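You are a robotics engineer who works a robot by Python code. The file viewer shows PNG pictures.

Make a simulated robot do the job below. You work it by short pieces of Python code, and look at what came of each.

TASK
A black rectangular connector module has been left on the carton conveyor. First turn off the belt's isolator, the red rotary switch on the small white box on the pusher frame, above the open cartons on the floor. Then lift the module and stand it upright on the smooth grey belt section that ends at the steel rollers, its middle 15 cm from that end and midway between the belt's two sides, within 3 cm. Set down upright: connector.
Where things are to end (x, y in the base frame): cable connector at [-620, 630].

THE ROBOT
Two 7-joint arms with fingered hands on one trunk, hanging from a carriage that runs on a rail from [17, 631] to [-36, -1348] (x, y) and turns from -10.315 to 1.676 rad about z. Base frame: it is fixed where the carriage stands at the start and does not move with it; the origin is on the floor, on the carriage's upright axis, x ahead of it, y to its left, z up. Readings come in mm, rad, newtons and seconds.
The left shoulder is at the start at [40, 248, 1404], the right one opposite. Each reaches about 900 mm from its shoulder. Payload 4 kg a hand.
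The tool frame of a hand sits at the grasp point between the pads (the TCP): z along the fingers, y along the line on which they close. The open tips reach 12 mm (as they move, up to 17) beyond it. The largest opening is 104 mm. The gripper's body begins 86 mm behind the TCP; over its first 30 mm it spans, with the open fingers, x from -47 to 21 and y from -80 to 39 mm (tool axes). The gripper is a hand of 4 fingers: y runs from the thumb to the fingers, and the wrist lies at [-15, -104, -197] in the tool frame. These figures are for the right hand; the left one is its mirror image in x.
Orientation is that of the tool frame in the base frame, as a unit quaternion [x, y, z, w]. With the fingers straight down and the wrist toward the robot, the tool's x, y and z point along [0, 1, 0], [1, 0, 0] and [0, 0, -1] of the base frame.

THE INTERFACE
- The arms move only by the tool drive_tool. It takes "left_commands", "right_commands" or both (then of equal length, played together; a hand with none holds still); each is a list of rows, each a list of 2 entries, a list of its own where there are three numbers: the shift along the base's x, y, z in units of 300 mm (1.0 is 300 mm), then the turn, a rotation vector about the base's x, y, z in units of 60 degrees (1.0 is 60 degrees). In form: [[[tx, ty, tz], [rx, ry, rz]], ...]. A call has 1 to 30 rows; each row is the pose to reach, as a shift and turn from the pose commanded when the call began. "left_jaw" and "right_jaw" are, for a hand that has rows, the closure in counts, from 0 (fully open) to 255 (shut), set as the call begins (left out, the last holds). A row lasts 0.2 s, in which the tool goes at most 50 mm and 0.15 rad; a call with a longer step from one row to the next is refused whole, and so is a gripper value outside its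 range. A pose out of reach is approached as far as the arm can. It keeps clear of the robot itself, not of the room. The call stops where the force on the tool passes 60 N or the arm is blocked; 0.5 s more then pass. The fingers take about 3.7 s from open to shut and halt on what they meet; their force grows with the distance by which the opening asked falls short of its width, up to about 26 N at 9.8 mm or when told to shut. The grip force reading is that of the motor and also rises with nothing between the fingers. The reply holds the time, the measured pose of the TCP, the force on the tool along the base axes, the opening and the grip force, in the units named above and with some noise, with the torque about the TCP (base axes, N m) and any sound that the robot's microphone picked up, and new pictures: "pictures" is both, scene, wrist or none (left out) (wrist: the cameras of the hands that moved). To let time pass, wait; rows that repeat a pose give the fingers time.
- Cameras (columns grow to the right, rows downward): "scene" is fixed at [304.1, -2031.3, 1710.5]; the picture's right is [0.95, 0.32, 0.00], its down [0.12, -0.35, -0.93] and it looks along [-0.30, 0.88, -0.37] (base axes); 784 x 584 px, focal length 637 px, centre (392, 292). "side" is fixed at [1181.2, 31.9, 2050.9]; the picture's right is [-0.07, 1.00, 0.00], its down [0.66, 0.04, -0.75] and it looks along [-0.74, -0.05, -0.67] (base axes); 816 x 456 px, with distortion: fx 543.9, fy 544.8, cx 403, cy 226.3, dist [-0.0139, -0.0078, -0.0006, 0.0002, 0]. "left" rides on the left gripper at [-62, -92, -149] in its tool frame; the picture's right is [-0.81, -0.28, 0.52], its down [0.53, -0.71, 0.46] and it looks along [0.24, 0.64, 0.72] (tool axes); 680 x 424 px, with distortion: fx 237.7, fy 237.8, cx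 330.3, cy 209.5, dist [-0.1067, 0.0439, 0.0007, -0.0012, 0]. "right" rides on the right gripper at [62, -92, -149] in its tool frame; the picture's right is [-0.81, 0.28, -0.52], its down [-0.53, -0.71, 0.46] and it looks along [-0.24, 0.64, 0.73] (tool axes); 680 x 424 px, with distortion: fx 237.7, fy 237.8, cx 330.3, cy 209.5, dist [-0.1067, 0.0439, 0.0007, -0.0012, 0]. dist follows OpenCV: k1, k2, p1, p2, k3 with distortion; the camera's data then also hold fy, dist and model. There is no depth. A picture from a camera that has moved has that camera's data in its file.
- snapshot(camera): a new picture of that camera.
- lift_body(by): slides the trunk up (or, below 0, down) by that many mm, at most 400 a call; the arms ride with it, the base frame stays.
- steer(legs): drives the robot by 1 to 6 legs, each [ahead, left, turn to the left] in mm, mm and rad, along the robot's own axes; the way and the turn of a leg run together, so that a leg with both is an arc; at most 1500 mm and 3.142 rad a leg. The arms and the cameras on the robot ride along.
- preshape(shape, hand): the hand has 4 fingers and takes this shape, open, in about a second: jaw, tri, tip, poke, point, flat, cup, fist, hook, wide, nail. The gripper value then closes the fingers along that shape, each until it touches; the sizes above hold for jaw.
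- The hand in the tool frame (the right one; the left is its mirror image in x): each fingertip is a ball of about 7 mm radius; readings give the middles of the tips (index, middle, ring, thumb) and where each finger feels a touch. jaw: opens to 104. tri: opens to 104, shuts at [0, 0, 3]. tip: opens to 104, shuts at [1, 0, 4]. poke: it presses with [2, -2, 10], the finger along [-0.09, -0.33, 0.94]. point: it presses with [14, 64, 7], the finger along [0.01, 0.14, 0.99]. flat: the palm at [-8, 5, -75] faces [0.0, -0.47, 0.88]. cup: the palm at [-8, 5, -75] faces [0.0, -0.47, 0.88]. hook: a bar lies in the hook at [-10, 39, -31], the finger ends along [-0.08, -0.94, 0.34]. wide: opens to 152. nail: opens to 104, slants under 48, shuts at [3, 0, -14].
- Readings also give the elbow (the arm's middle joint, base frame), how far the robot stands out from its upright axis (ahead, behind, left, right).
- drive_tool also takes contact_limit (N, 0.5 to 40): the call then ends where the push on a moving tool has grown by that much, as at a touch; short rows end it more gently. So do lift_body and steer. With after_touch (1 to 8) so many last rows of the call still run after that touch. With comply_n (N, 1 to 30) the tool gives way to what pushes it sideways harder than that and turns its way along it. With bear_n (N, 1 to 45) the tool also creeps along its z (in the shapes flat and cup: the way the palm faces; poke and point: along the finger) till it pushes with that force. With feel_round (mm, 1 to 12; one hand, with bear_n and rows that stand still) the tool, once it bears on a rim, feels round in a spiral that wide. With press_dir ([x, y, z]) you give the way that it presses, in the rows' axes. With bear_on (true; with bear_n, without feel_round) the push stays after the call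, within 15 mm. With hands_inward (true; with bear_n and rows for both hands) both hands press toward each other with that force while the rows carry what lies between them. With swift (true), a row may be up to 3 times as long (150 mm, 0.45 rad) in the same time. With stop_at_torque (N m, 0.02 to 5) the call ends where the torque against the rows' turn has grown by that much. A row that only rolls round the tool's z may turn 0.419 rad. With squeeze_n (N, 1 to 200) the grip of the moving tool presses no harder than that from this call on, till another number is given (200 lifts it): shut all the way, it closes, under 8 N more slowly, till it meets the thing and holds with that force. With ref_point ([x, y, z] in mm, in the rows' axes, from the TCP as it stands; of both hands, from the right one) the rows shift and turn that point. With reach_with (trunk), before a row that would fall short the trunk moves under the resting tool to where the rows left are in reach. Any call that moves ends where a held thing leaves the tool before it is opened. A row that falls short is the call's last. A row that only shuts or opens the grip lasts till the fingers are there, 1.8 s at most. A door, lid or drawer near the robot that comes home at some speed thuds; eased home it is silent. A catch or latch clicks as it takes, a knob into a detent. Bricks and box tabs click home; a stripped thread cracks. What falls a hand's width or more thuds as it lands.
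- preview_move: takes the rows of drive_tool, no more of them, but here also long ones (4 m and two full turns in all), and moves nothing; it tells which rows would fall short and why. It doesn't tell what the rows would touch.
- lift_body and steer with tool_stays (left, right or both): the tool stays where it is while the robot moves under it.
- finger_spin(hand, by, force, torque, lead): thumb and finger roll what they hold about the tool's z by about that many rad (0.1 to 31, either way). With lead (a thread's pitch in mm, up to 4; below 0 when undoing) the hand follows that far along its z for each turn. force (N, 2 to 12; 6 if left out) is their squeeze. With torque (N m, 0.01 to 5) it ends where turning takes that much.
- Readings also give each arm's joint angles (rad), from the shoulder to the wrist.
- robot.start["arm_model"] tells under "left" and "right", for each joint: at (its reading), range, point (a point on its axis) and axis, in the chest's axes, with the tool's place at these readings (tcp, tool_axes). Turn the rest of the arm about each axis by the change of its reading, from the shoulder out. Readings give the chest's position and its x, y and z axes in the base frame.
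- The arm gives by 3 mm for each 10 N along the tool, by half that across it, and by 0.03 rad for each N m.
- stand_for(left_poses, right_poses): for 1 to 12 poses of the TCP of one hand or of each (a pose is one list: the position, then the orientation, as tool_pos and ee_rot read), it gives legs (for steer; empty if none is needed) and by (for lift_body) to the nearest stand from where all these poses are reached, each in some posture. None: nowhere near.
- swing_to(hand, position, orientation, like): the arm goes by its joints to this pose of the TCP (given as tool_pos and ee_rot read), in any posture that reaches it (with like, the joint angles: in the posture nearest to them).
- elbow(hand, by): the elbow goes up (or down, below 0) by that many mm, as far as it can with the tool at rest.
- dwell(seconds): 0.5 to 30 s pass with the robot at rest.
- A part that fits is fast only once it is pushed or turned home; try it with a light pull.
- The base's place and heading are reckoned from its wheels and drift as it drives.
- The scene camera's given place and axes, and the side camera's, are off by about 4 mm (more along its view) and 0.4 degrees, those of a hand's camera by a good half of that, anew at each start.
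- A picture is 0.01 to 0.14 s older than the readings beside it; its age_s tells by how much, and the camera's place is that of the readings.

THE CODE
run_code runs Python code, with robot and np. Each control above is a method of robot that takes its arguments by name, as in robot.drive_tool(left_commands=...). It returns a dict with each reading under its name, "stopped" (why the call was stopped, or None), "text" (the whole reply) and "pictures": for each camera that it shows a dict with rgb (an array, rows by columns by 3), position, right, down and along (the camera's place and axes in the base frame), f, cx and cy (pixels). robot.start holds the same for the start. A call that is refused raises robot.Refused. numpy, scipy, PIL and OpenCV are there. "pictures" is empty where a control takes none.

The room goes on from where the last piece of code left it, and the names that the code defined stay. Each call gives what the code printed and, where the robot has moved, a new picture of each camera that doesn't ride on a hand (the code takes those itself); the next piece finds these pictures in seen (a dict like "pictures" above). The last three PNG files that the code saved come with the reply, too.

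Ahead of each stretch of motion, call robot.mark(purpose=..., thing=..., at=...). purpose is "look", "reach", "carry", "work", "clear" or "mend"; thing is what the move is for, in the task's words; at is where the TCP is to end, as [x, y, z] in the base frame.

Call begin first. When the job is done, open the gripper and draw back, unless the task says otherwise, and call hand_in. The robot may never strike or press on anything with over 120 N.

Request:
begin()

```text
The code runs in /workdir/runs/start0.
clock: 0.0
left_tool_pos: [363.6, 376.7, 1138.4]
left_ee_rot: [0.706, 0.708, 0.0, 0.0]
left_contact_force: [0.4, 0.3, 0.1]
left_ft_torque: [0.01, 0.01, 0.02]
left_gripper_width: 103.9
left_finger_force: 0.1
left_shape: jaw
left_fingertips: [[-5.9, 57.9, 3.1], [11.6, 59.3, 3.8], [27.8, 60.8, 0.0], [0.6, -59.1, 1.4]]
left_joint angles: [-0.485, 0.693, 0.548, 2.506, 0.787, -1.461, 0.283]
left_elbow: [-47.3, 467.2, 1177.1]
right_tool_pos: [538.0, -375.6, 1137.4]
right_ee_rot: [0.707, 0.707, 0.0, 0.0]
right_contact_force: [0.1, 0.0, -0.2]
right_ft_torque: [0.0, 0.0, 0.02]
right_gripper_width: 103.5
right_finger_force: 0.0
right_shape: jaw
right_fingertips: [[5.1, 58.3, 2.9], [-10.5, 59.4, 3.9], [-27.9, 58.3, -0.2], [0.6, -59.1, 1.9]]
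right_joint angles: [0.244, 0.552, 0.098, 1.981, 0.545, -1.571, 0.133]
right_elbow: [133.4, -419.2, 1145.0]
trunk travel left (down, up): [-526.0, 237.0]
robot x, y, heading: [-0.9, -2.4, 0.005]
stands out: [613.0, 124.0, 546.0, 492.0]
chest position: [1.2, 0.4, 1403.5]
chest axes: [[1.0, 0.0, 0.0], [0.0, 1.0, 0.0], [0.0, 0.0, 1.0]]
at 0 s; pictures: scene, side
```

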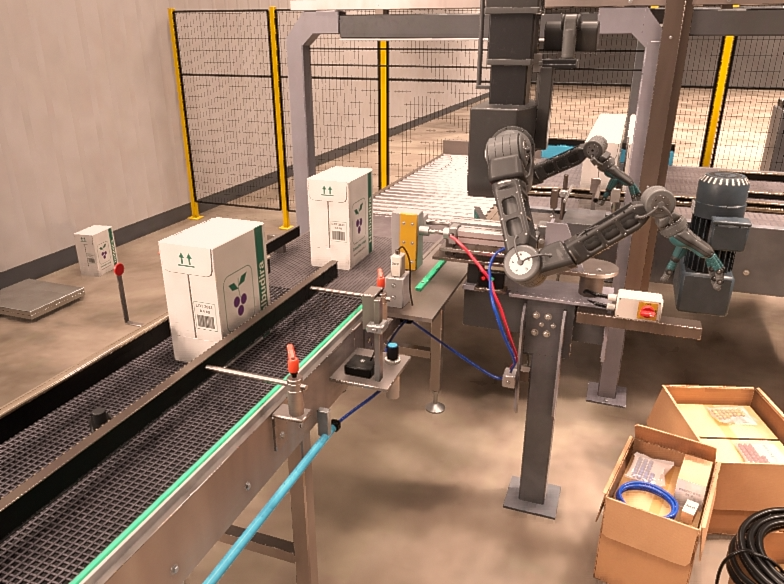

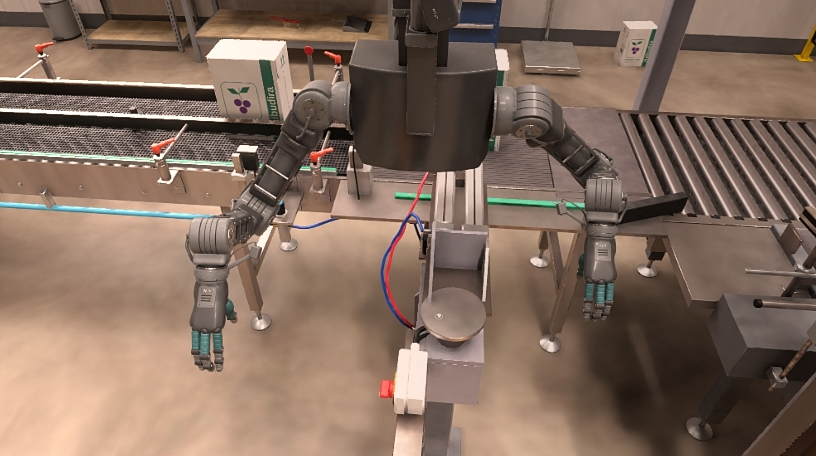

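```python
import cv2, json
from PIL import Image
S=robot.start
print(S.keys())
print({k:(v if k!='rgb' else v.shape) for k,v in S['pictures']['scene'].items()})
print({k:(v if k!='rgb' else v.shape) for k,v in S['pictures']['side'].items()})
print(S['arm_model'])
def crop(pic,x0,y0,x1,y1,s,name):
    im=pic['rgb'] if isinstance(pic,dict) else pic
    c=cv2.resize(im[y0:y1,x0:x1],None,fx=s,fy=s,interpolation=cv2.INTER_CUBIC)
    Image.fromarray(c).save(name)
crop(S['pictures']['scene'],590,260,710,350,8,'a.png')
crop(S['pictures']['side'],360,330,460,430,8,'b.png')
crop(S['pictures']['scene'],50,380,150,460,8,'c.png')
```

```text
dict_keys(['stopped', 'text', 'clock', 'left_tool_pos', 'left_ee_rot', 'left_contact_force', 'left_ft_torque', 'left_gripper_width', 'left_finger_force', 'left_shape', 'left_fingertips', 'left_joint angles', 'left_elbow', 'right_tool_pos', 'right_ee_rot', 'right_contact_force', 'right_ft_torque', 'right_gripper_width', 'right_finger_force', 'right_shape', 'right_fingertips', 'right_joint angles', 'right_elbow', 'trunk travel left (down, up)', 'robot x, y, heading', 'stands out', 'chest position', 'chest axes', 'pictures', 'arm_model'])
{'position': array([  304.1, -2031.3,  1710.5]), 'right': array([0.9477, 0.3192, 0.    ]), 'down': array([ 0.1192, -0.3538, -0.9277]), 'along': array([-0.2961,  0.8791, -0.3734]), 'f': 637.2, 'cx': 392.0, 'cy': 292.0, 'age_s': 0.07, 'rgb': (584, 784, 3)}
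{'position': array([1181.2,   31.9, 2050.9]), 'right': array([-0.0669,  0.9978,  0.    ]), 'down': array([ 0.664 ,  0.0445, -0.7464]), 'along': array([-0.7447, -0.0499, -0.6655]), 'f': 543.9, 'cx': 403.0, 'cy': 226.3, 'fy': 544.8, 'dist': array([-0.0139, -0.0078, -0.0006,  0.0002,  0.    ]), 'model': 'radial', 'age_s': 0.07, 'rgb': (456, 816, 3)}
{'left': {'at': [-0.48468, 0.69359, 0.54803, 2.50629, 0.78697, -1.46032, 0.28205], 'range': [[-1.15192, 2.96706], [-0.40143, 2.56563], [-2.56563, 2.56563], [0.03491, 2.51327], [-2.86234, 2.86234], [-2.00713, 2.00713], [-3.00197, 3.00197]], 'point': [[40.0, 176.5, 0.0], [40.0, 248.3, 0.0], [5.1, 310.5, -66.2], [-48.3, 468.0, -223.9], [61.0, 458.5, -184.2], [259.0, 392.3, -67.9], [292.1, 392.3, -111.8]], 'axis': [[0.0, -1.0, 0.0], [0.8848, 0.0, -0.466], [0.3583, -0.6393, 0.6804], [0.2068, -0.6563, -0.7256], [-0.8287, 0.2768, -0.4865], [-0.2224, -0.9604, -0.1677], [-0.6019, -0.0001, 0.7986]], 'slides': [False, False, False, False, False, False, False], 'tcp': [363.5, 377.4, -265.1], 'tool_axes': [[0.0001, 1.0, 0.0001], [1.0, -0.0001, 0.0], [0.0, 0.0001, -1.0]]}, 'right': {'at': [0.24504, 0.551, 0.09791, 1.98008, 0.54472, -1.57062, 0.13265], 'range': [[-1.15192, 2.96706], [-0.40143, 2.56563], [-2.56563, 2.56563], [0.03491, 2.51327], [-2.86234, 2.86234], [-2.00713, 2.00713], [-3.00197, 3.00197]], 'point': [[40.0, -176.5, 0.0], [40.0, -248.3, 0.0], [60.1, -299.2, -80.4], [136.4, -420.7, -259.2], [243.0, -421.7, -211.9], [432.3, -390.1, -69.5], [465.4, -390.1, -113.4]], 'axis': [[0.0, -1.0, 0.0], [-0.9701, 0.0, -0.2426], [0.2067, -0.5236, -0.8265], [-0.2212, -0.8479, 0.4818], [0.7921, 0.132, 0.596], [0.1056, -0.9913, 0.0791], [0.6013, 0.0003, -0.799]], 'slides': [False, False, False, False, False, False, False], 'tcp': [536.6, -375.0,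 -266.8], 'tool_axes': [[0.0001, 1.0, 0.0004], [1.0, -0.0001, -0.0006], [-0.0006, 0.0004, -1.0]]}}
at 0 s; pictures: a.png, b.png, c.png
```

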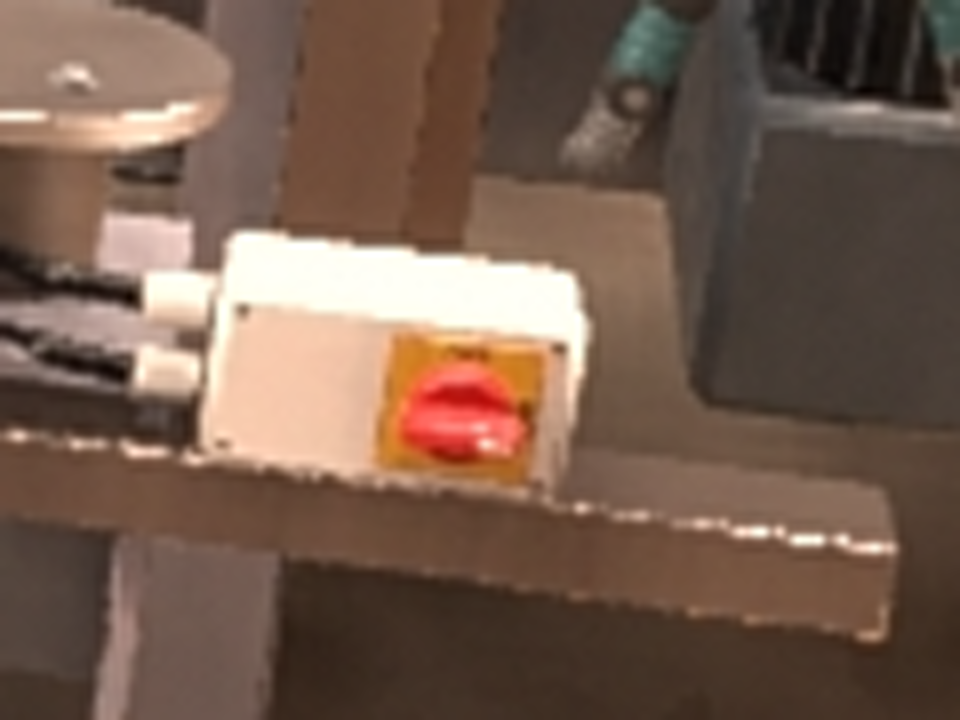

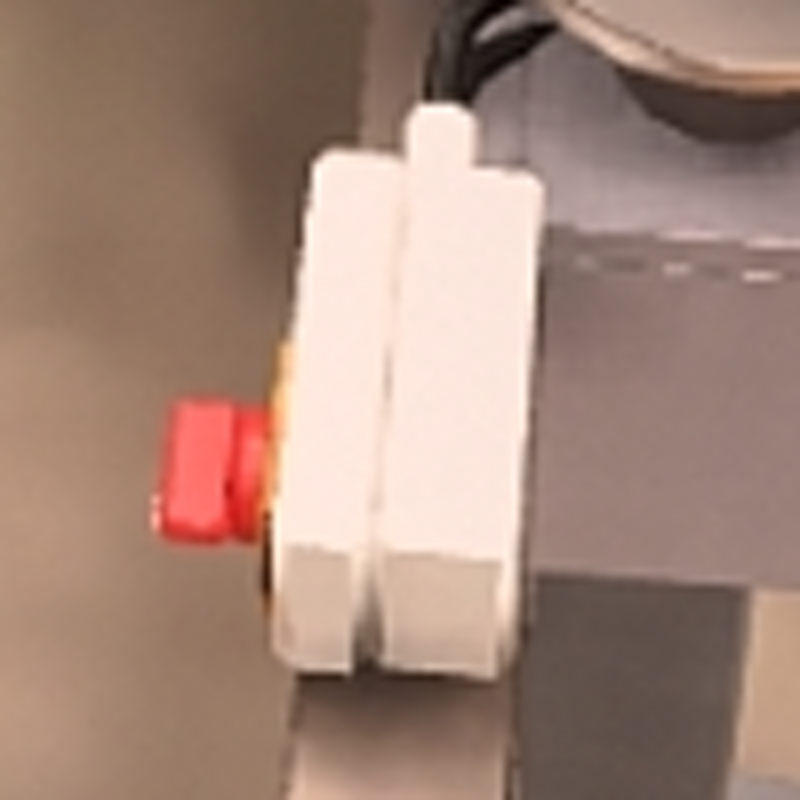

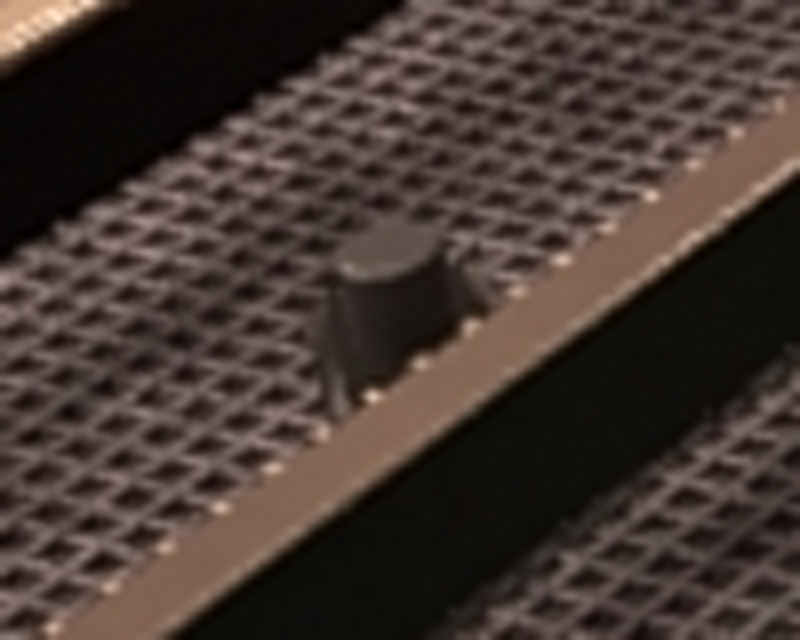

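```python
from scipy.spatial.transform import Rotation as Rot
def snap(c):
    r=robot.snapshot(camera=c)
    return r['pictures'][c]
P={c:snap(c) for c in ['scene','side','left','right']}
def Kmat(p): return np.array([[p['f'],0,p['cx']],[0,p.get('fy',p['f']),p['cy']],[0,0,1.]])
def ray(p,uv):
    d=p.get('dist',None)
    d=np.zeros(5) if d is None else np.array(d,float)
    n=cv2.undistortPointsIter(np.array([[uv]],float),Kmat(p),d,None,None,(cv2.TERM_CRITERIA_COUNT|cv2.TERM_CRITERIA_EPS,50,1e-9))[0,0]
    v=n[0]*np.array(p['right'])+n[1]*np.array(p['down'])+np.array(p['along'])
    return np.array(p['position'],float),v/np.linalg.norm(v)
def proj(p,X):
    X=np.atleast_2d(np.array(X,float))-np.array(p['position'])
    c=np.stack([X@np.array(p['right']),X@np.array(p['down']),X@np.array(p['along'])],1)
    d=p.get('dist',None)
    d=np.zeros(5) if d is None else np.array(d,float)
    return cv2.projectPoints(c,np.zeros(3),np.zeros(3),Kmat(p),d)[0][:,0]
def tri(*obs):
    A=np.zeros((3,3));b=np.zeros(3);rs=[]
    for p,uv in obs:
        o,v=ray(p,uv);M=np.eye(3)-np.outer(v,v);A+=M;b+=M@o;rs.append((o,M))
    X=np.linalg.solve(A,b)
    return X,[float(np.linalg.norm(M@(X-o))) for o,M in rs]
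def onplane(p,uv,ax,val):
    o,v=ray(p,uv);return o+v*(val-o[ax])/v[ax]
np.set_printoptions(precision=3,suppress=True,linewidth=160)
print(tri((P['scene'],(590+465/8-.5,260+432/8-.5)),(P['side'],(360+165/8-.5,330+470/8-.5))))
print(tri((P['scene'],(50+390/8-.5,380+250/8-.5)),(P['side'],(133,107))))
crop(P['left'],0,0,680,424,2,'a.png')
crop(P['right'],0,0,680,424,2,'b.png')
crop(P['side'],90,80,190,140,10,'c.png')
```

```text
(array([479.882, -68.614, 910.973]), [2.3598693032623745, 2.3598693032623963])
(array([ -636.462, -1150.01 ,   987.714]), [0.0884453092970239, 0.0884453092971308])
at 0 s; pictures: a.png, b.png, c.png
```

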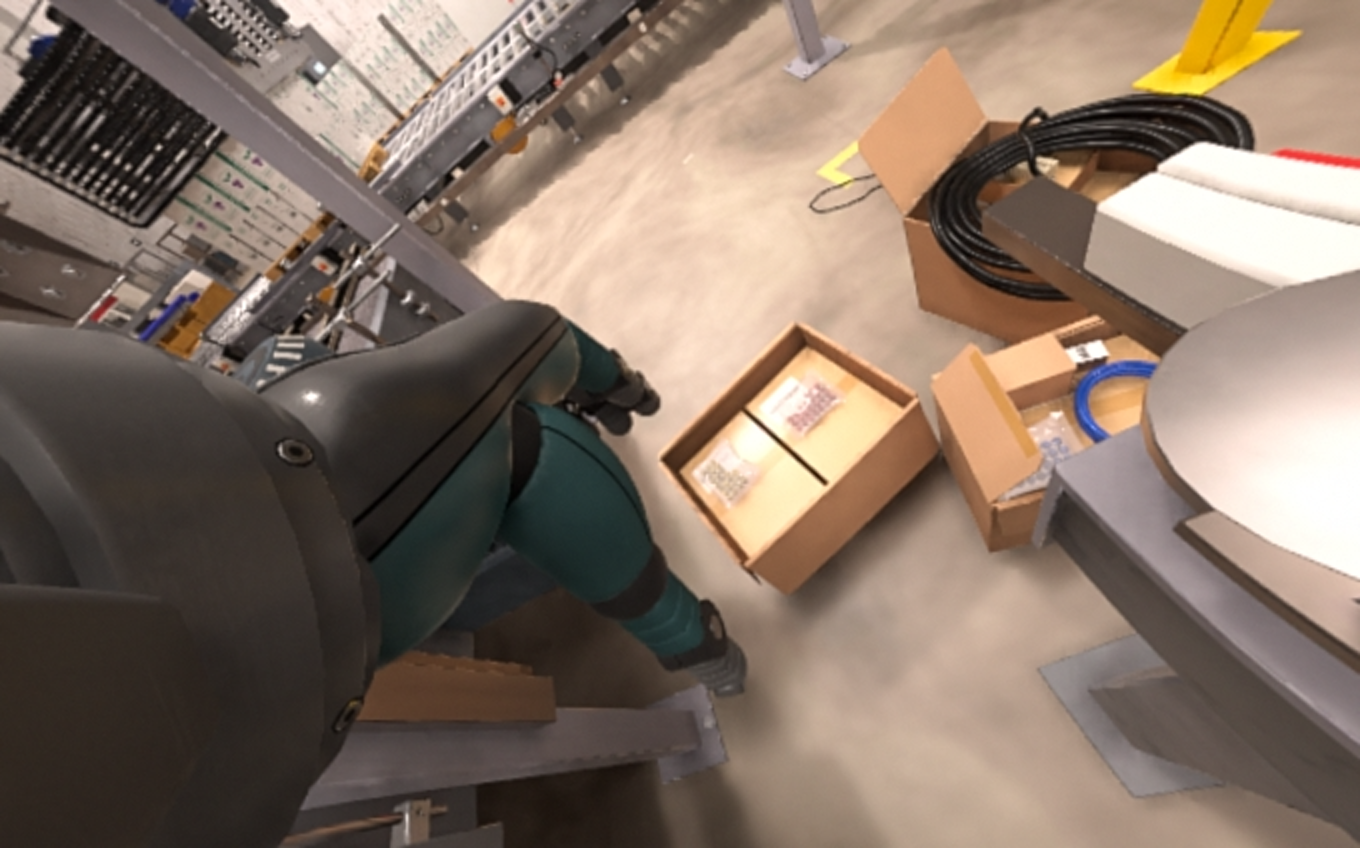

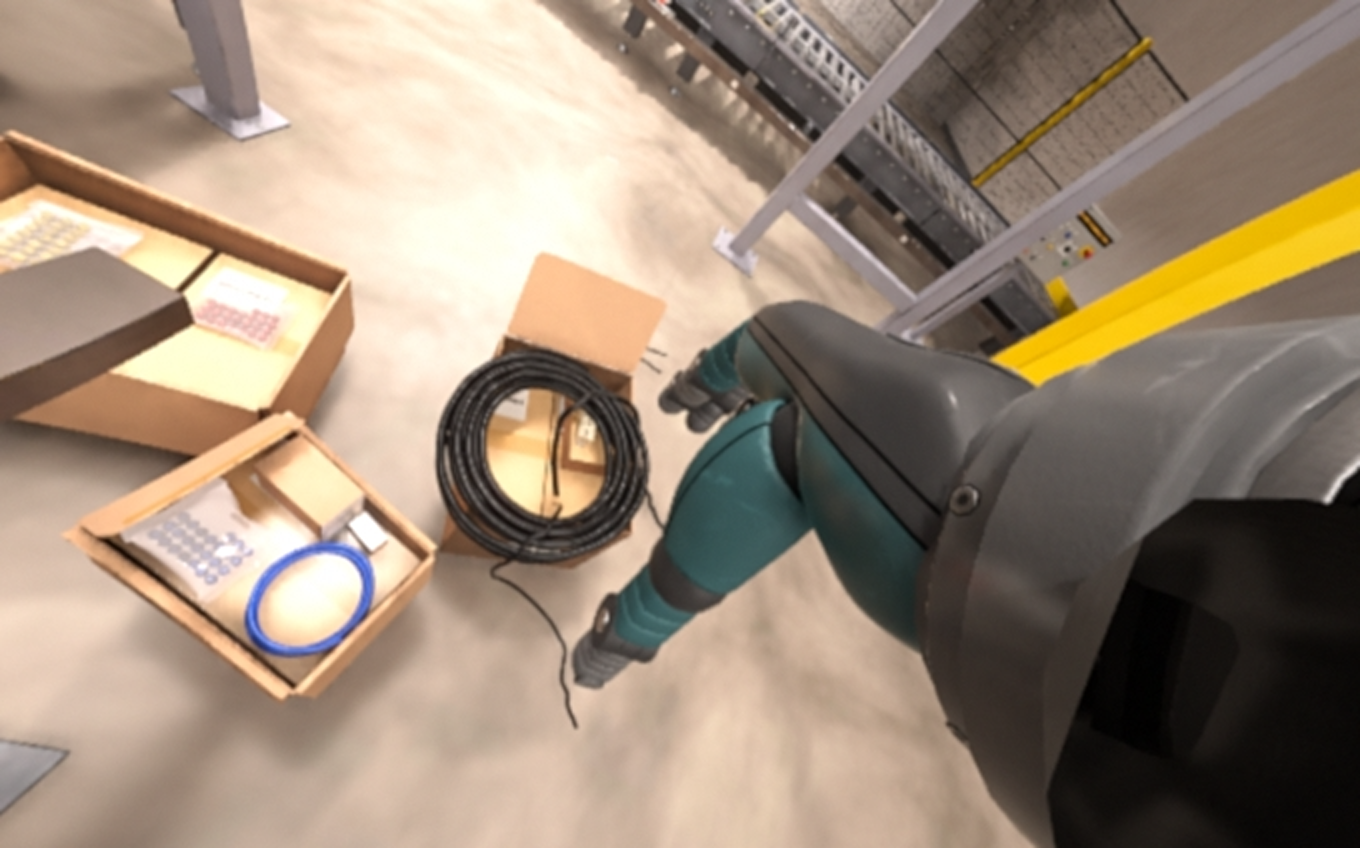

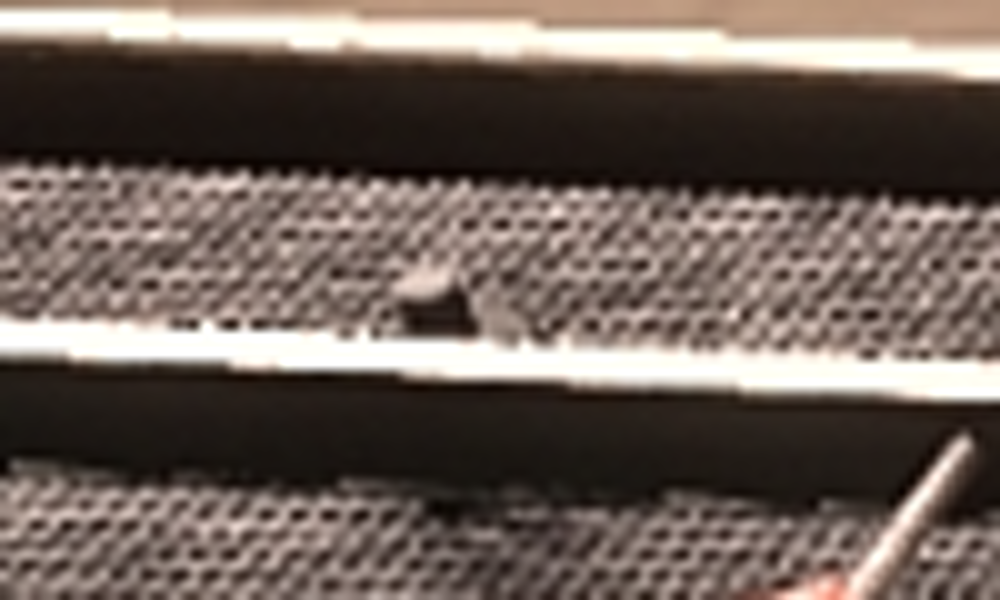

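```python
def avg(c,n=8):
    ps=[snap(c) for i in range(n)]
    p=dict(ps[-1]);p['rgb']=np.clip(np.mean([q['rgb'].astype(float) for q in ps],0)+.5,0,255).astype(np.uint8)
    for k in ['position','right','down','along']: p[k]=np.mean([q[k] for q in ps],0)
    return p
A0={c:avg(c) for c in ['scene','side']}
crop(A0['scene'],0,0,784,584,2,'a.png')
crop(A0['side'],0,0,816,456,2,'b.png')
crop(A0['scene'],630,295,670,325,24,'c.png')
```

```text
at 0 s; pictures: a.png, b.png, c.png
```

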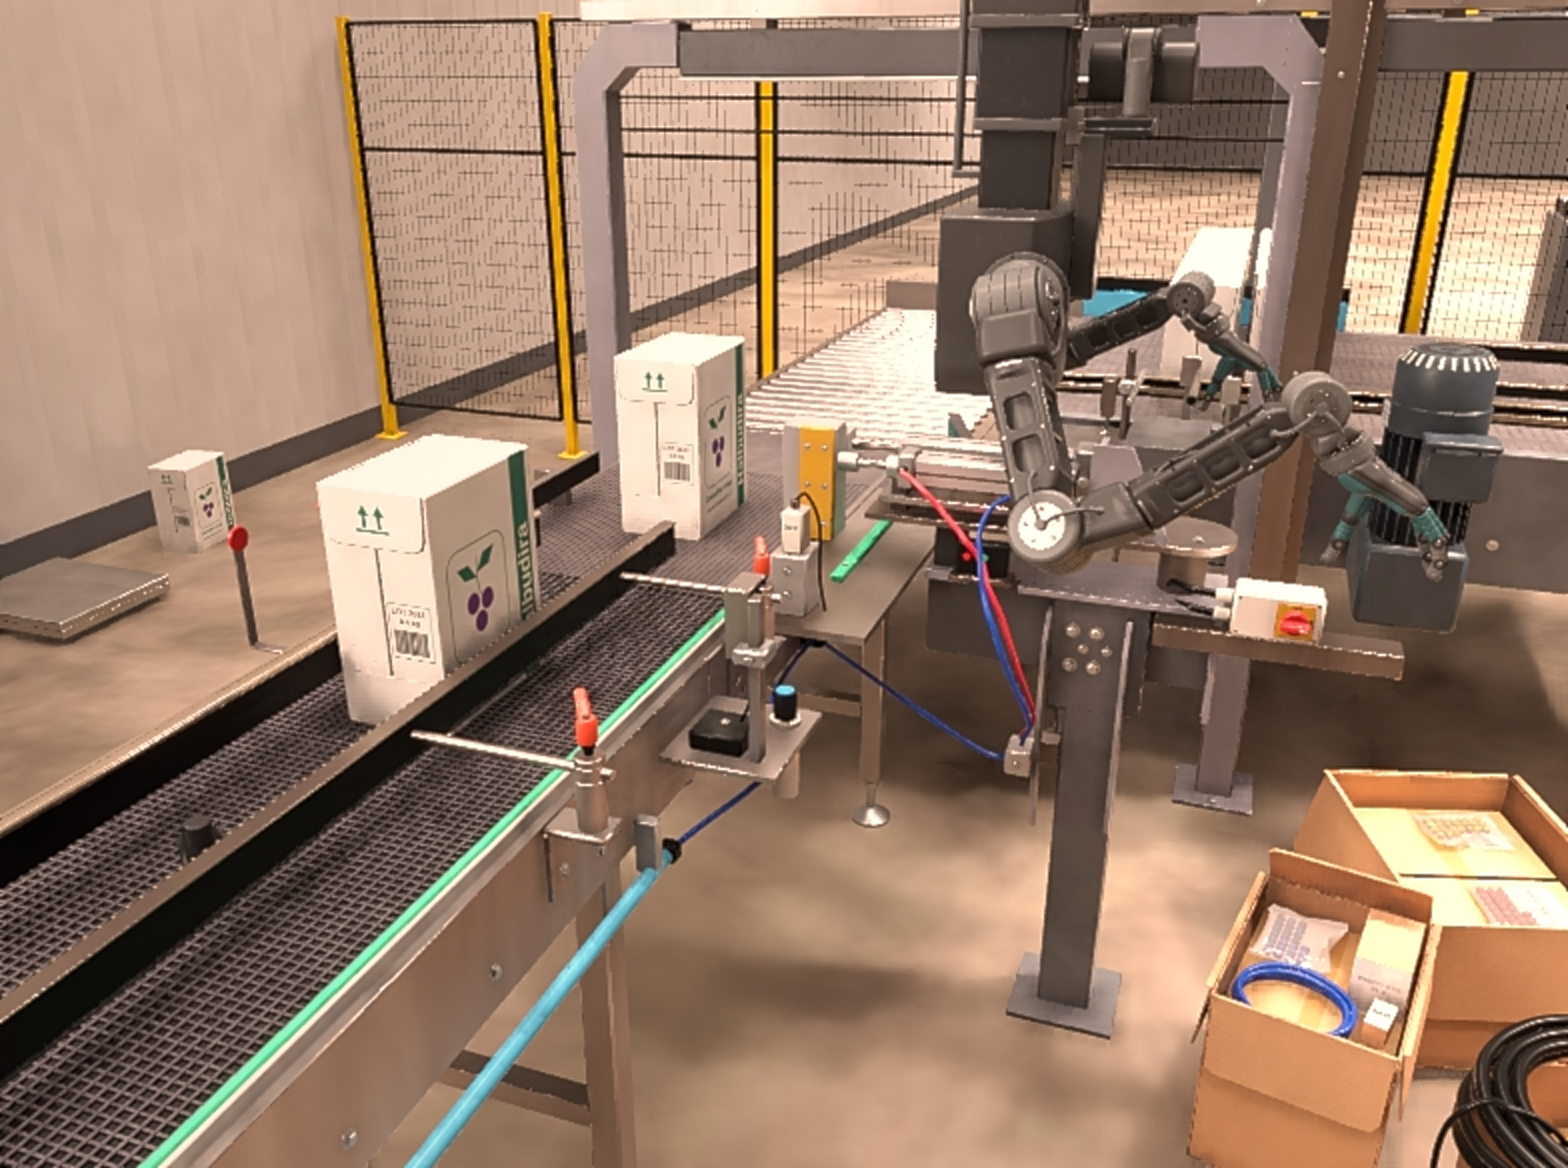

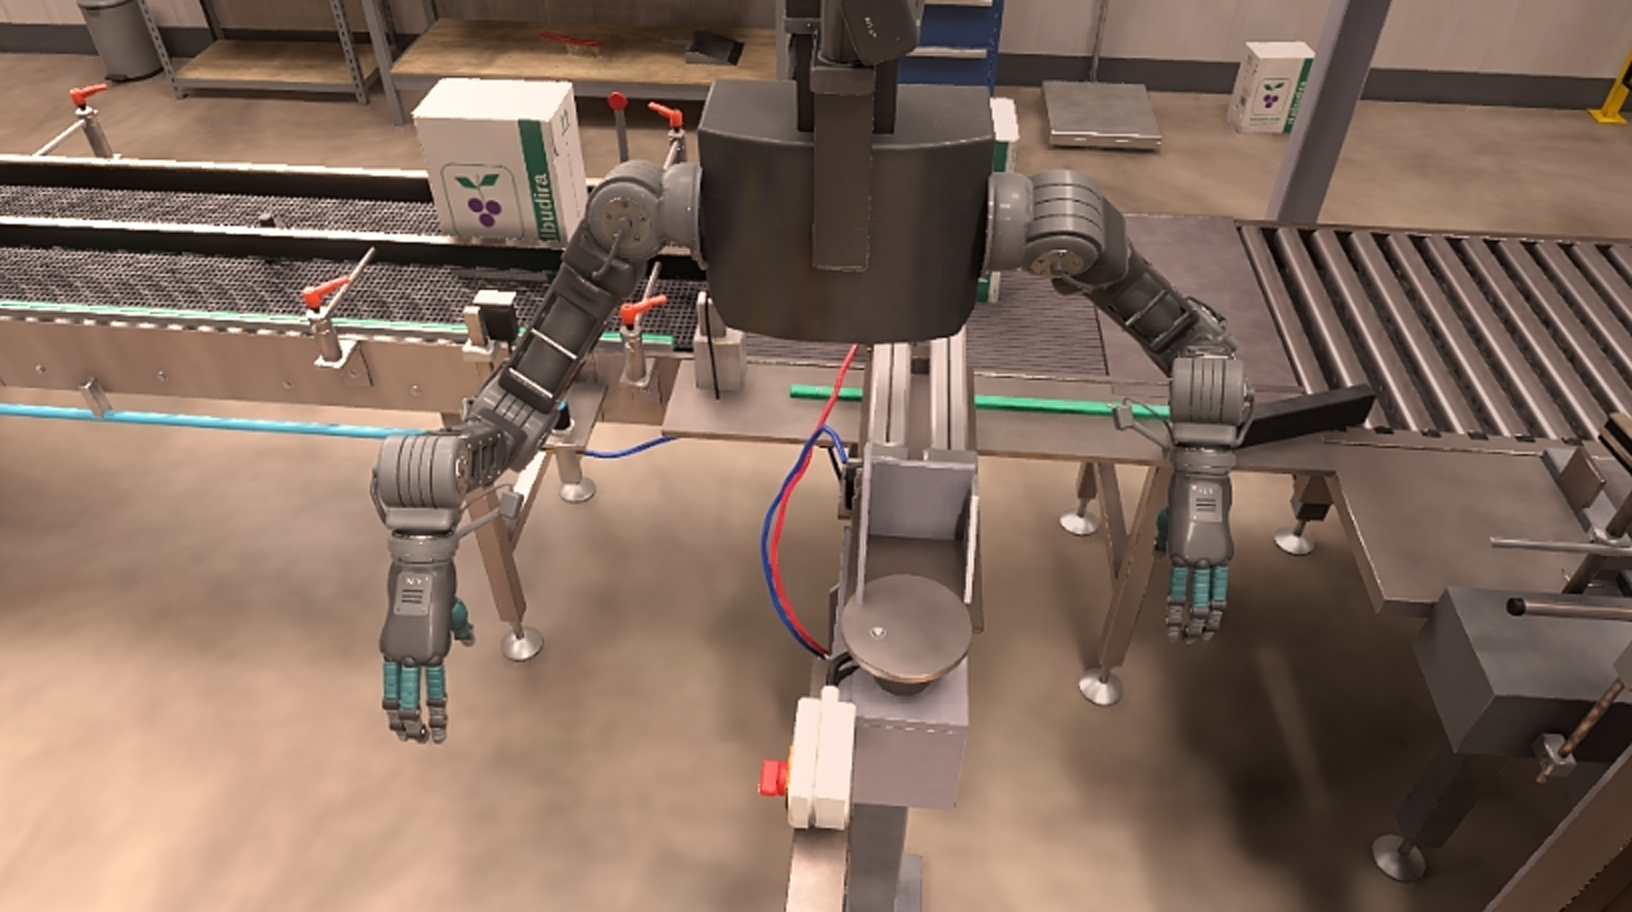

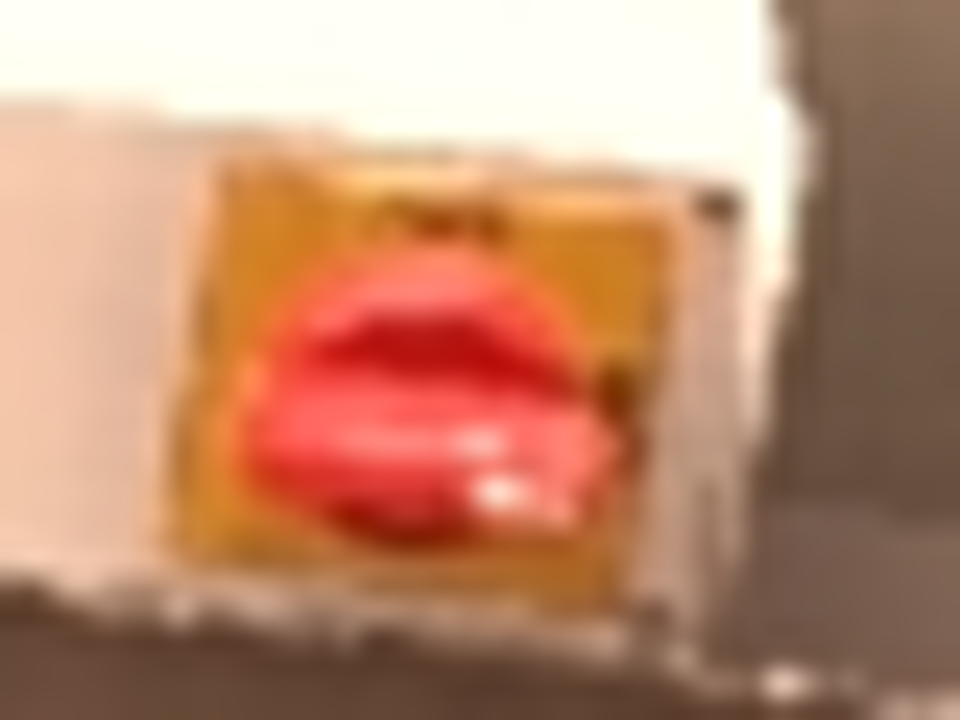

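```python
sc=A0['scene'];sd=A0['side']
def c8(x0,y0,s): return lambda u,v:(x0+u/s-.5,y0+v/s-.5)
a=c8(590,260,8);b=c8(360,330,8)
pts={'top front -x':(a(222,300),b(315,155)),'top front +x':(a(577,338),b(283,543)),'top back +x':(a(580,272),b(505,560)),'top back -x':(a(232,232),b(542,175)),'bot front +x':(a(555,497),b(280,668)),
 'handle tip front top':(a(518,440),b(160,520)),'handle tail front top':(a(408,425),b(172,403))}
for k,(u,v) in pts.items(): print(k,tri((sc,u),(sd,v)))
h=lambda u,v:(u/2-.5,v/2-.5)
pts={'carton1 top near -y':(h(423,499),h(413,116)),'carton1 top near +y':(h(527,446),h(553,122)),'carton1 top far -y':(h(318,483),h(441,79)),
'rod1 end':(h(414,735),h(372,250)),'red ball':(h(238,538),h(618,101)),'disc screw':(h(1198,539),h(877,632)),'green end':(h(838,577),h(792,389)),
'table corner':(h(864,639),h(663,432)), 'clamp1':(h(586,722),h(314,296))}
for k,(u,v) in pts.items(): print(k,tri((sc,u),(sd,v)))
crop(sd,370,365,410,410,20,'a.png')
crop(sd,480,80,720,250,5,'b.png')
crop(sc,260,140,520,330,5,'c.png')
print(proj(sd,[[-620,630,900]]),proj(sc,[[-620,630,900]]))
```

```text
top front -x (array([386.185, -30.98 , 939.465]), [1.8672814967467681, 1.8672814967468048])
top front +x (array([518.241, -30.159, 939.968]), [2.787638879904701, 2.78763887990471])
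top back +x (array([521.806,  33.028, 943.916]), [2.7072108208820445, 2.707210820882052])
top back -x (array([389.747,  38.977, 942.054]), [2.6702860949699674, 2.6702860949700606])
bot front +x (array([519.762, -31.674, 873.091]), [2.513180970645714, 2.513180970645667])
handle tip front top (array([498.024, -68.736, 911.157]), [1.0524410055832674, 1.0524410055834417])
handle tail front top (array([458.435, -68.869, 911.562]), [1.5822200766664198, 1.5822200766664534])
carton1 top near -y (array([-579.786, -777.892, 1229.168]), [1.935058701436618, 1.9350587014368714])
carton1 top near +y (array([-577.261, -528.099, 1227.776]), [3.349468370355246, 3.349468370355192])
carton1 top far -y (array([-731.469, -776.347, 1233.069]), [2.6962716476585857, 2.6962716476583792])
rod1 end (array([-539.753, -904.249,  978.565]), [1.582164746235721, 1.582164746235697])
red ball (array([-1092.987,  -538.6  ,  1037.706]), [2.5179695645639684, 2.5179695645637707])
disc screw (array([319.857,  61.415, 994.32 ]), [2.1464973614527105, 2.1464973614525404])
green end (array([-254.478,  -89.578,  912.411]), [0.3187067077631991, 0.3187067077632876])
table corner (array([-151.244, -292.656,  896.649]), [2.5504865178659544, 2.550486517866027])
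clamp1 (array([-308.263, -903.394, 1032.245]), [4.445057311573579, 4.44505731157337])
[[590.471 145.013]] [[386.256 226.48 ]]
at 0 s; pictures: a.png, b.png, c.png
```

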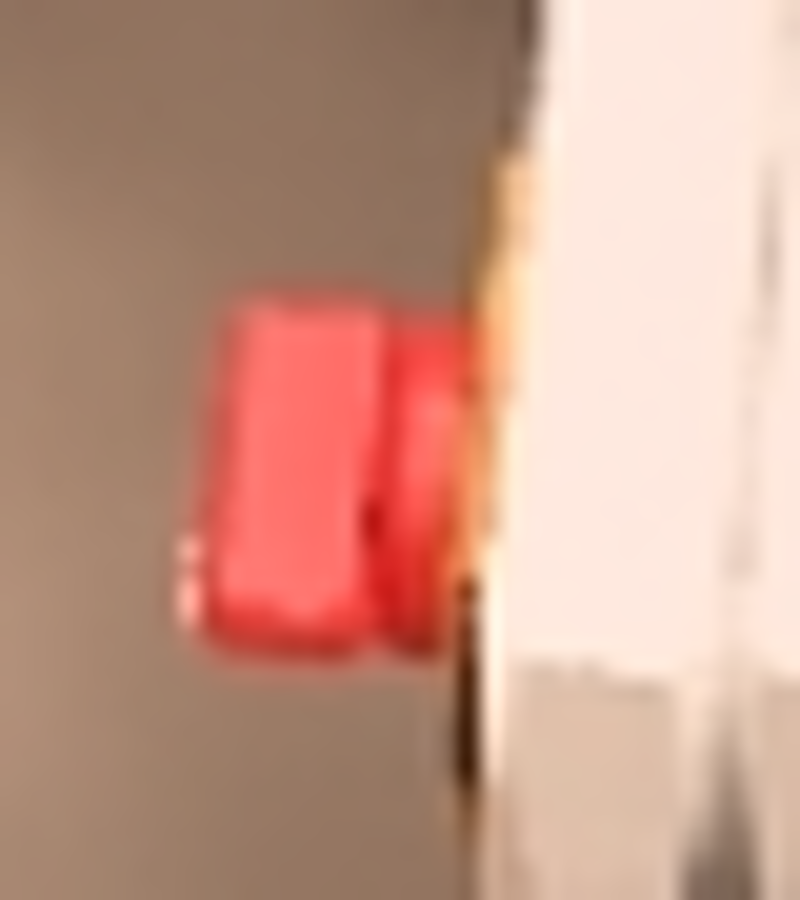

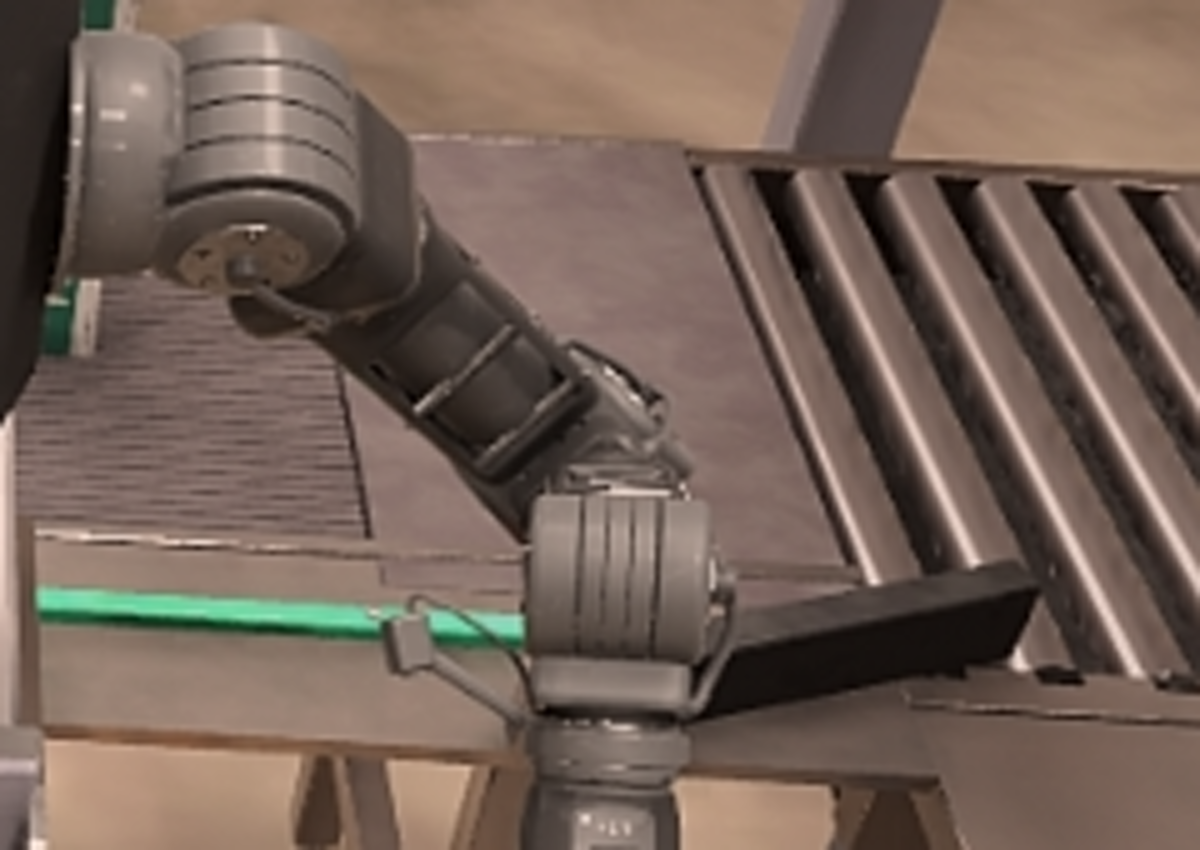

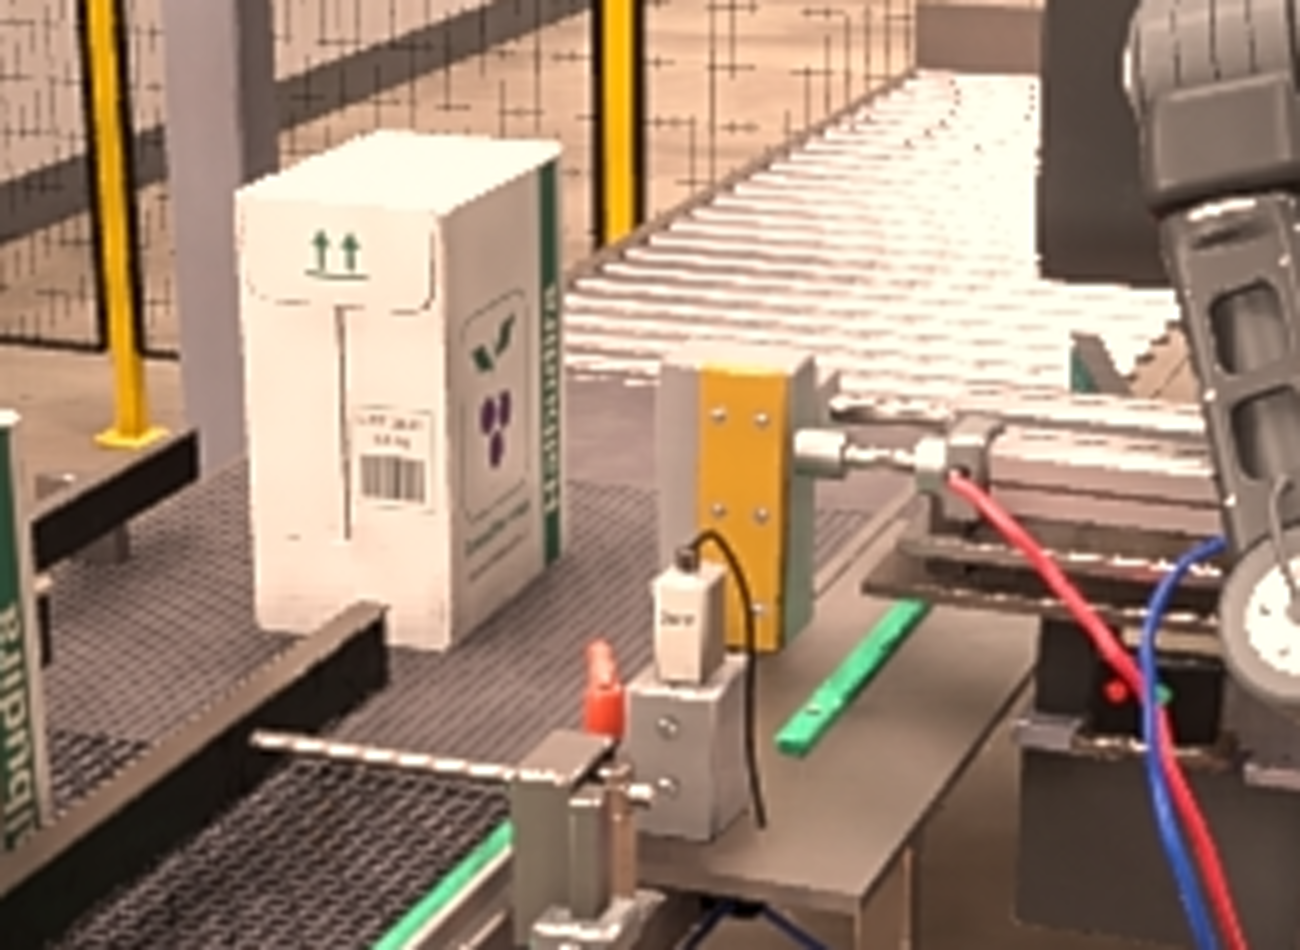

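```python
e=c8(480,80,5)
for k,uv in {'far end corner':(683,145),'near end':(845,567),'near start':(372,545),'start mid':(338,370),'far edge':(420,136),'near side2':(385,583)}.items():
    print(k,onplane(sd,e(*uv),2,900))
f=c8(260,140,5)
print('carton2 bottom near +y',tri((sc,f(562,555)),(sd,e(90,355))))
print('carton2 top near +y',tri((sc,f(560,146)),(sd,h(1017,140))))
print('carton2 bottom near -y',onplane(sc,f(450,650),2,900), onplane(sc,f(258,628),2,900))
print('pusher top',onplane(sc,f(790,372),1,0),onplane(sc,f(780,650),1,0))
print('plate top',tri((sc,h(1108,447)),(sd,h(865,457))))
g=c8(370,365,20)
for k,uv in {'handle front tail':(228,305),'handle front tip':(205,610),'handle back tail':(385,305),'handle back tip':(360,600)}.items(): print(k,onplane(sd,g(*uv),2,912))
for k,uv in {'disc top front':(385,450),'disc top back':(465,450)}.items(): print(k,onplane(sd,g(*uv),2,926))
k24=c8(630,295,24)
for k,uv in {'pl TL':(222,175),'pl TR':(675,215),'pl BL':(168,560),'pl BR':(622,622)}.items(): print(k,onplane(sc,k24(*uv),1,-35))
AM=S['arm_model']
def fk(hand,q,full=False):
    m=AM[hand];R=np.eye(3);t=np.zeros(3);pts=[]
    for i in range(7):
        p=np.array(m['point'][i]);ax=np.array(m['axis'][i]);ax=ax/np.linalg.norm(ax)
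        pts.append(R@p+t)
        Ri=Rot.from_rotvec(ax*(q[i]-m['at'][i])).as_matrix()
        t=R@(p-Ri@p)+t;R=R@Ri
    T=R@np.array(m['tcp'])+t;Rt=R@np.array(m['tool_axes']).T
    return (T,Rt,np.array(pts)) if full else (T,Rt)
print(fk('right',S['right_joint angles'],True))
print(fk('right',[0,0,0,0,0,0,0],True))
```

```text
far end corner [-908.899  791.331  900.   ]
near end [-333.773  773.02   900.   ]
near start [-336.64  452.17  900.  ]
start mid [-550.597  456.613  900.   ]
far edge [-908.43   571.779  900.   ]
near side2 [-294.789  455.117  900.   ]
carton2 bottom near +y (array([-557.308,  272.271,  901.543]), [0.8743416649731298, 0.8743416649734893])
carton2 top near +y (array([-552.865,  269.616, 1231.491]), [3.3426841926758666, 3.3426841926761246])
carton2 bottom near -y [-560.831   39.437  900.   ] [-717.896   38.403  900.   ]
pusher top [-288.376    0.    1146.455] [-292.582    0.     944.534]
plate top (array([ 163.157,   36.976, 1143.08 ]), [2.497167405220206, 2.4971674052204396])
handle front tail [460.192 -69.454 912.   ]
handle front tip [500.969 -68.195 912.   ]
handle back tail [458.925 -50.704 912.   ]
handle back tip [498.444 -50.226 912.   ]
disc top front [487.112 -48.021 926.   ]
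disc top back [486.483 -38.689 926.   ]
pl TL [449.668 -35.    934.505]
pl TR [504.771 -35.    936.27 ]
pl BL [450.449 -35.    879.391]
pl BR [506.667 -35.    878.563]
(array([ 536.201, -375.173, -266.907]), array([[ 0.   ,  1.   , -0.001],
       [ 1.   , -0.   , -0.   ],
       [-0.   , -0.001, -1.   ]]), array([[  40.   , -176.5  ,    0.   ],
       [  40.   , -248.3  ,    0.   ],
       [  60.004, -299.283,  -80.371],
       [ 136.088, -420.977, -259.131],
       [ 242.698, -421.909, -211.853],
       [ 432.025, -390.12 ,  -69.53 ],
       [ 465.097, -390.154, -113.451]]))
(array([   4.688, -233.318, -896.267]), array([[ 0.   ,  0.799, -0.602],
       [ 1.   , -0.   , -0.   ],
       [-0.   , -0.602, -0.799]]), array([[  40.   , -176.5  ,    0.   ],
       [  40.   , -248.3  ,    0.   ],
       [  39.995, -248.279,  -97.257],
       [  70.786, -248.284, -324.425],
       [  40.016, -248.348, -436.92 ],
       [  39.999, -248.306, -675.898],
       [  40.045, -248.336, -730.879]]))
at 0 s; pictures: none, as the robot has not moved
```

```python
from scipy.spatial.transform import Slerp
cmd={h_:[np.array(S[h_+'_tool_pos'],float),Rot.from_quat(S[h_+'_ee_rot'])] for h_ in ['left','right']}
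cmd['right']=[np.array([537.3,-375.2,1137.2]),Rot.from_matrix(np.array([[0,1,0],[1,0,0],[0,0,-1.]]).T)]
def axes(x,y,z): return Rot.from_matrix(np.array([x,y,z],float).T)
def rows_from(hand,poses):
    p0,R0=cmd[hand]
    return [[list(map(float,(np.array(p)-p0)/300)),list(map(float,(R*R0.inv()).as_rotvec()/(np.pi/3)))] for p,R in poses]
def ease(n,k=0.6):
    t=np.arange(1,n+1)/n
    return (1-k)*t+k*(3*t**2-2*t**3)
def seg(p0,R0,p1,R1,n,k=0.6,via=None):
    s=ease(n,k);sl=Slerp([0,1],Rot.concatenate([R0,R1]))
    p0=np.array(p0,float);p1=np.array(p1,float)
    v=(p0+p1)/2 if via is None else np.array(via,float)
    return [((1-u)**2*p0+2*u*(1-u)*v+u*u*p1,sl(min(u,1))) for u in s]
def chk(hand,poses):
    ps=[tuple(cmd[hand])]+poses
    return max(np.linalg.norm(ps[i+1][0]-ps[i][0]) for i in range(len(poses))),max((ps[i+1][1]*ps[i][1].inv()).magnitude() for i in range(len(poses)))
RB=axes([1,0,0],[0,0,-1],[0,1,0])
RBend=Rot.from_rotvec([0,-np.pi/2,0])*RB
K=np.array([478,-62,907.])
pre=K+[0,-85,0]
path=seg(*cmd['right'],pre,RB,19,via=[500,-290,950])
print(chk('right',path))
full=path+[(K,RB)]+seg(K,RB,K,RBend,6,0)+[(pre,RBend)]
r=robot.preview_move(right_commands=rows_from('right',full))
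print(r)
```

```text
(np.float64(23.11878719853332), 0.14320911255611715)
{'stopped': None, 'text': 'every row is in reach\nright fingertips at the last pose, as now bent (base frame): [[535.0, -144.0, 913.0], [536.0, -143.0, 896.0], [536.0, -147.0, 879.0], [418.0, -145.0, 907.0]]', 'every row is in reach': '', 'right fingertips at the last pose, as now bent (base frame)': [[535.0, -144.0, 913.0], [536.0, -143.0, 896.0], [536.0, -147.0, 879.0], [418.0, -145.0, 907.0]], 'pictures': {}}
at 0 s; pictures: scene, side
```

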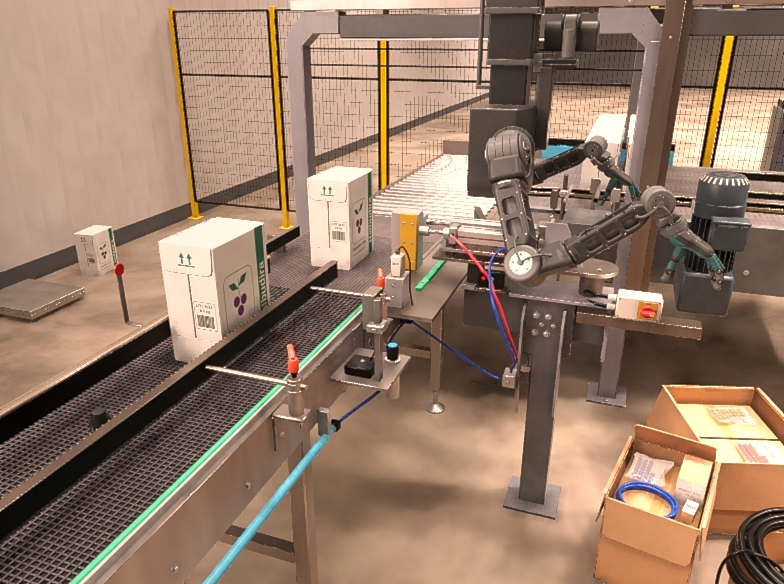

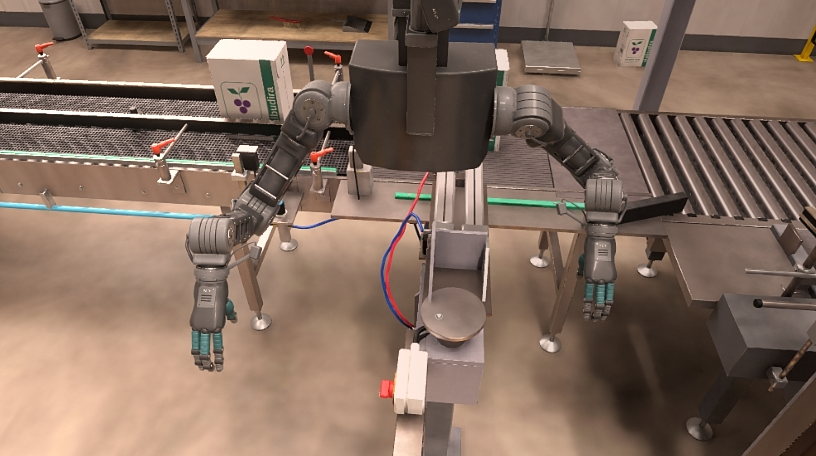

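```python
def go(hand,poses,jaw=None,**kw):
    args={hand+'_commands':rows_from(hand,poses)}
    if jaw is not None: args[hand+'_jaw']=jaw
    r=robot.drive_tool(**args,**kw)
    if r['stopped'] is None: cmd[hand]=[np.array(poses[-1][0],float),poses[-1][1]]
    else: cmd[hand]=[np.array(r[hand+'_tool_pos'],float),Rot.from_quat(r[hand+'_ee_rot'])]
    print(r['text']);return r
pre=np.array([478,-125,907.])
path=seg(*cmd['right'],pre,RB,19,via=[490,-270,925])
print(chk('right',path))
robot.mark(purpose='reach',thing="the belt's isolator, the red rotary switch",at=[478,-62,907])
r=go('right',path,jaw=145)
W1=avg('right',4);A1={c:avg(c,4) for c in ['scene','side']}
crop(W1,0,0,680,424,2,'a.png')
crop(A1['side'],320,340,440,430,8,'b.png')
```

```text
(np.float64(25.068418928606913), 0.14320911255611715)
clock: 4.2
left_tool_pos: [363.5, 376.8, 1138.5]
left_ee_rot: [0.706, 0.708, 0.0, 0.0]
left_contact_force: [1.2, 0.4, -0.4]
left_ft_torque: [0.01, -0.01, -0.04]
left_gripper_width: 103.9
left_finger_force: 0.0
left_shape: jaw
left_fingertips: [[-5.9, 57.9, 3.1], [11.6, 59.3, 3.8], [27.8, 60.8, 0.0], [0.6, -59.1, 1.4]]
left_joint angles: [-0.485, 0.693, 0.548, 2.506, 0.785, -1.459, 0.281]
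left_elbow: [-47.3, 467.2, 1177.1]
right_tool_pos: [476.6, -125.2, 906.9]
right_ee_rot: [-0.707, -0.002, 0.0, 0.708]
right_contact_force: [-0.7, 0.5, 0.6]
right_ft_torque: [0.0, 0.01, 0.03]
right_gripper_width: 44.9
right_finger_force: 0.1
right_shape: jaw
right_fingertips: [[5.7, 28.8, 3.2], [-10.6, 29.2, 4.1], [-27.7, 30.4, -0.1], [-0.1, -30.7, 3.0]]
right_joint angles: [0.155, 0.225, -0.08, 1.269, 1.169, -1.47, 1.445]
right_elbow: [119.6, -320.4, 1096.3]
right joints allow a turn about the tool's z of: [1.047, -2.094]
trunk travel left (down, up): [-526.0, 237.0]
robot x, y, heading: [-0.9, -2.4, 0.005]
stands out: [556.0, 124.0, 546.0, 378.0]
chest position: [1.1, 0.5, 1403.9]
chest axes: [[1.0, 0.0, -0.0001], [0.0, 1.0, 0.0001], [0.0001, -0.0001, 1.0]]
at 4 s; pictures: scene, side, a.png, b.png
```

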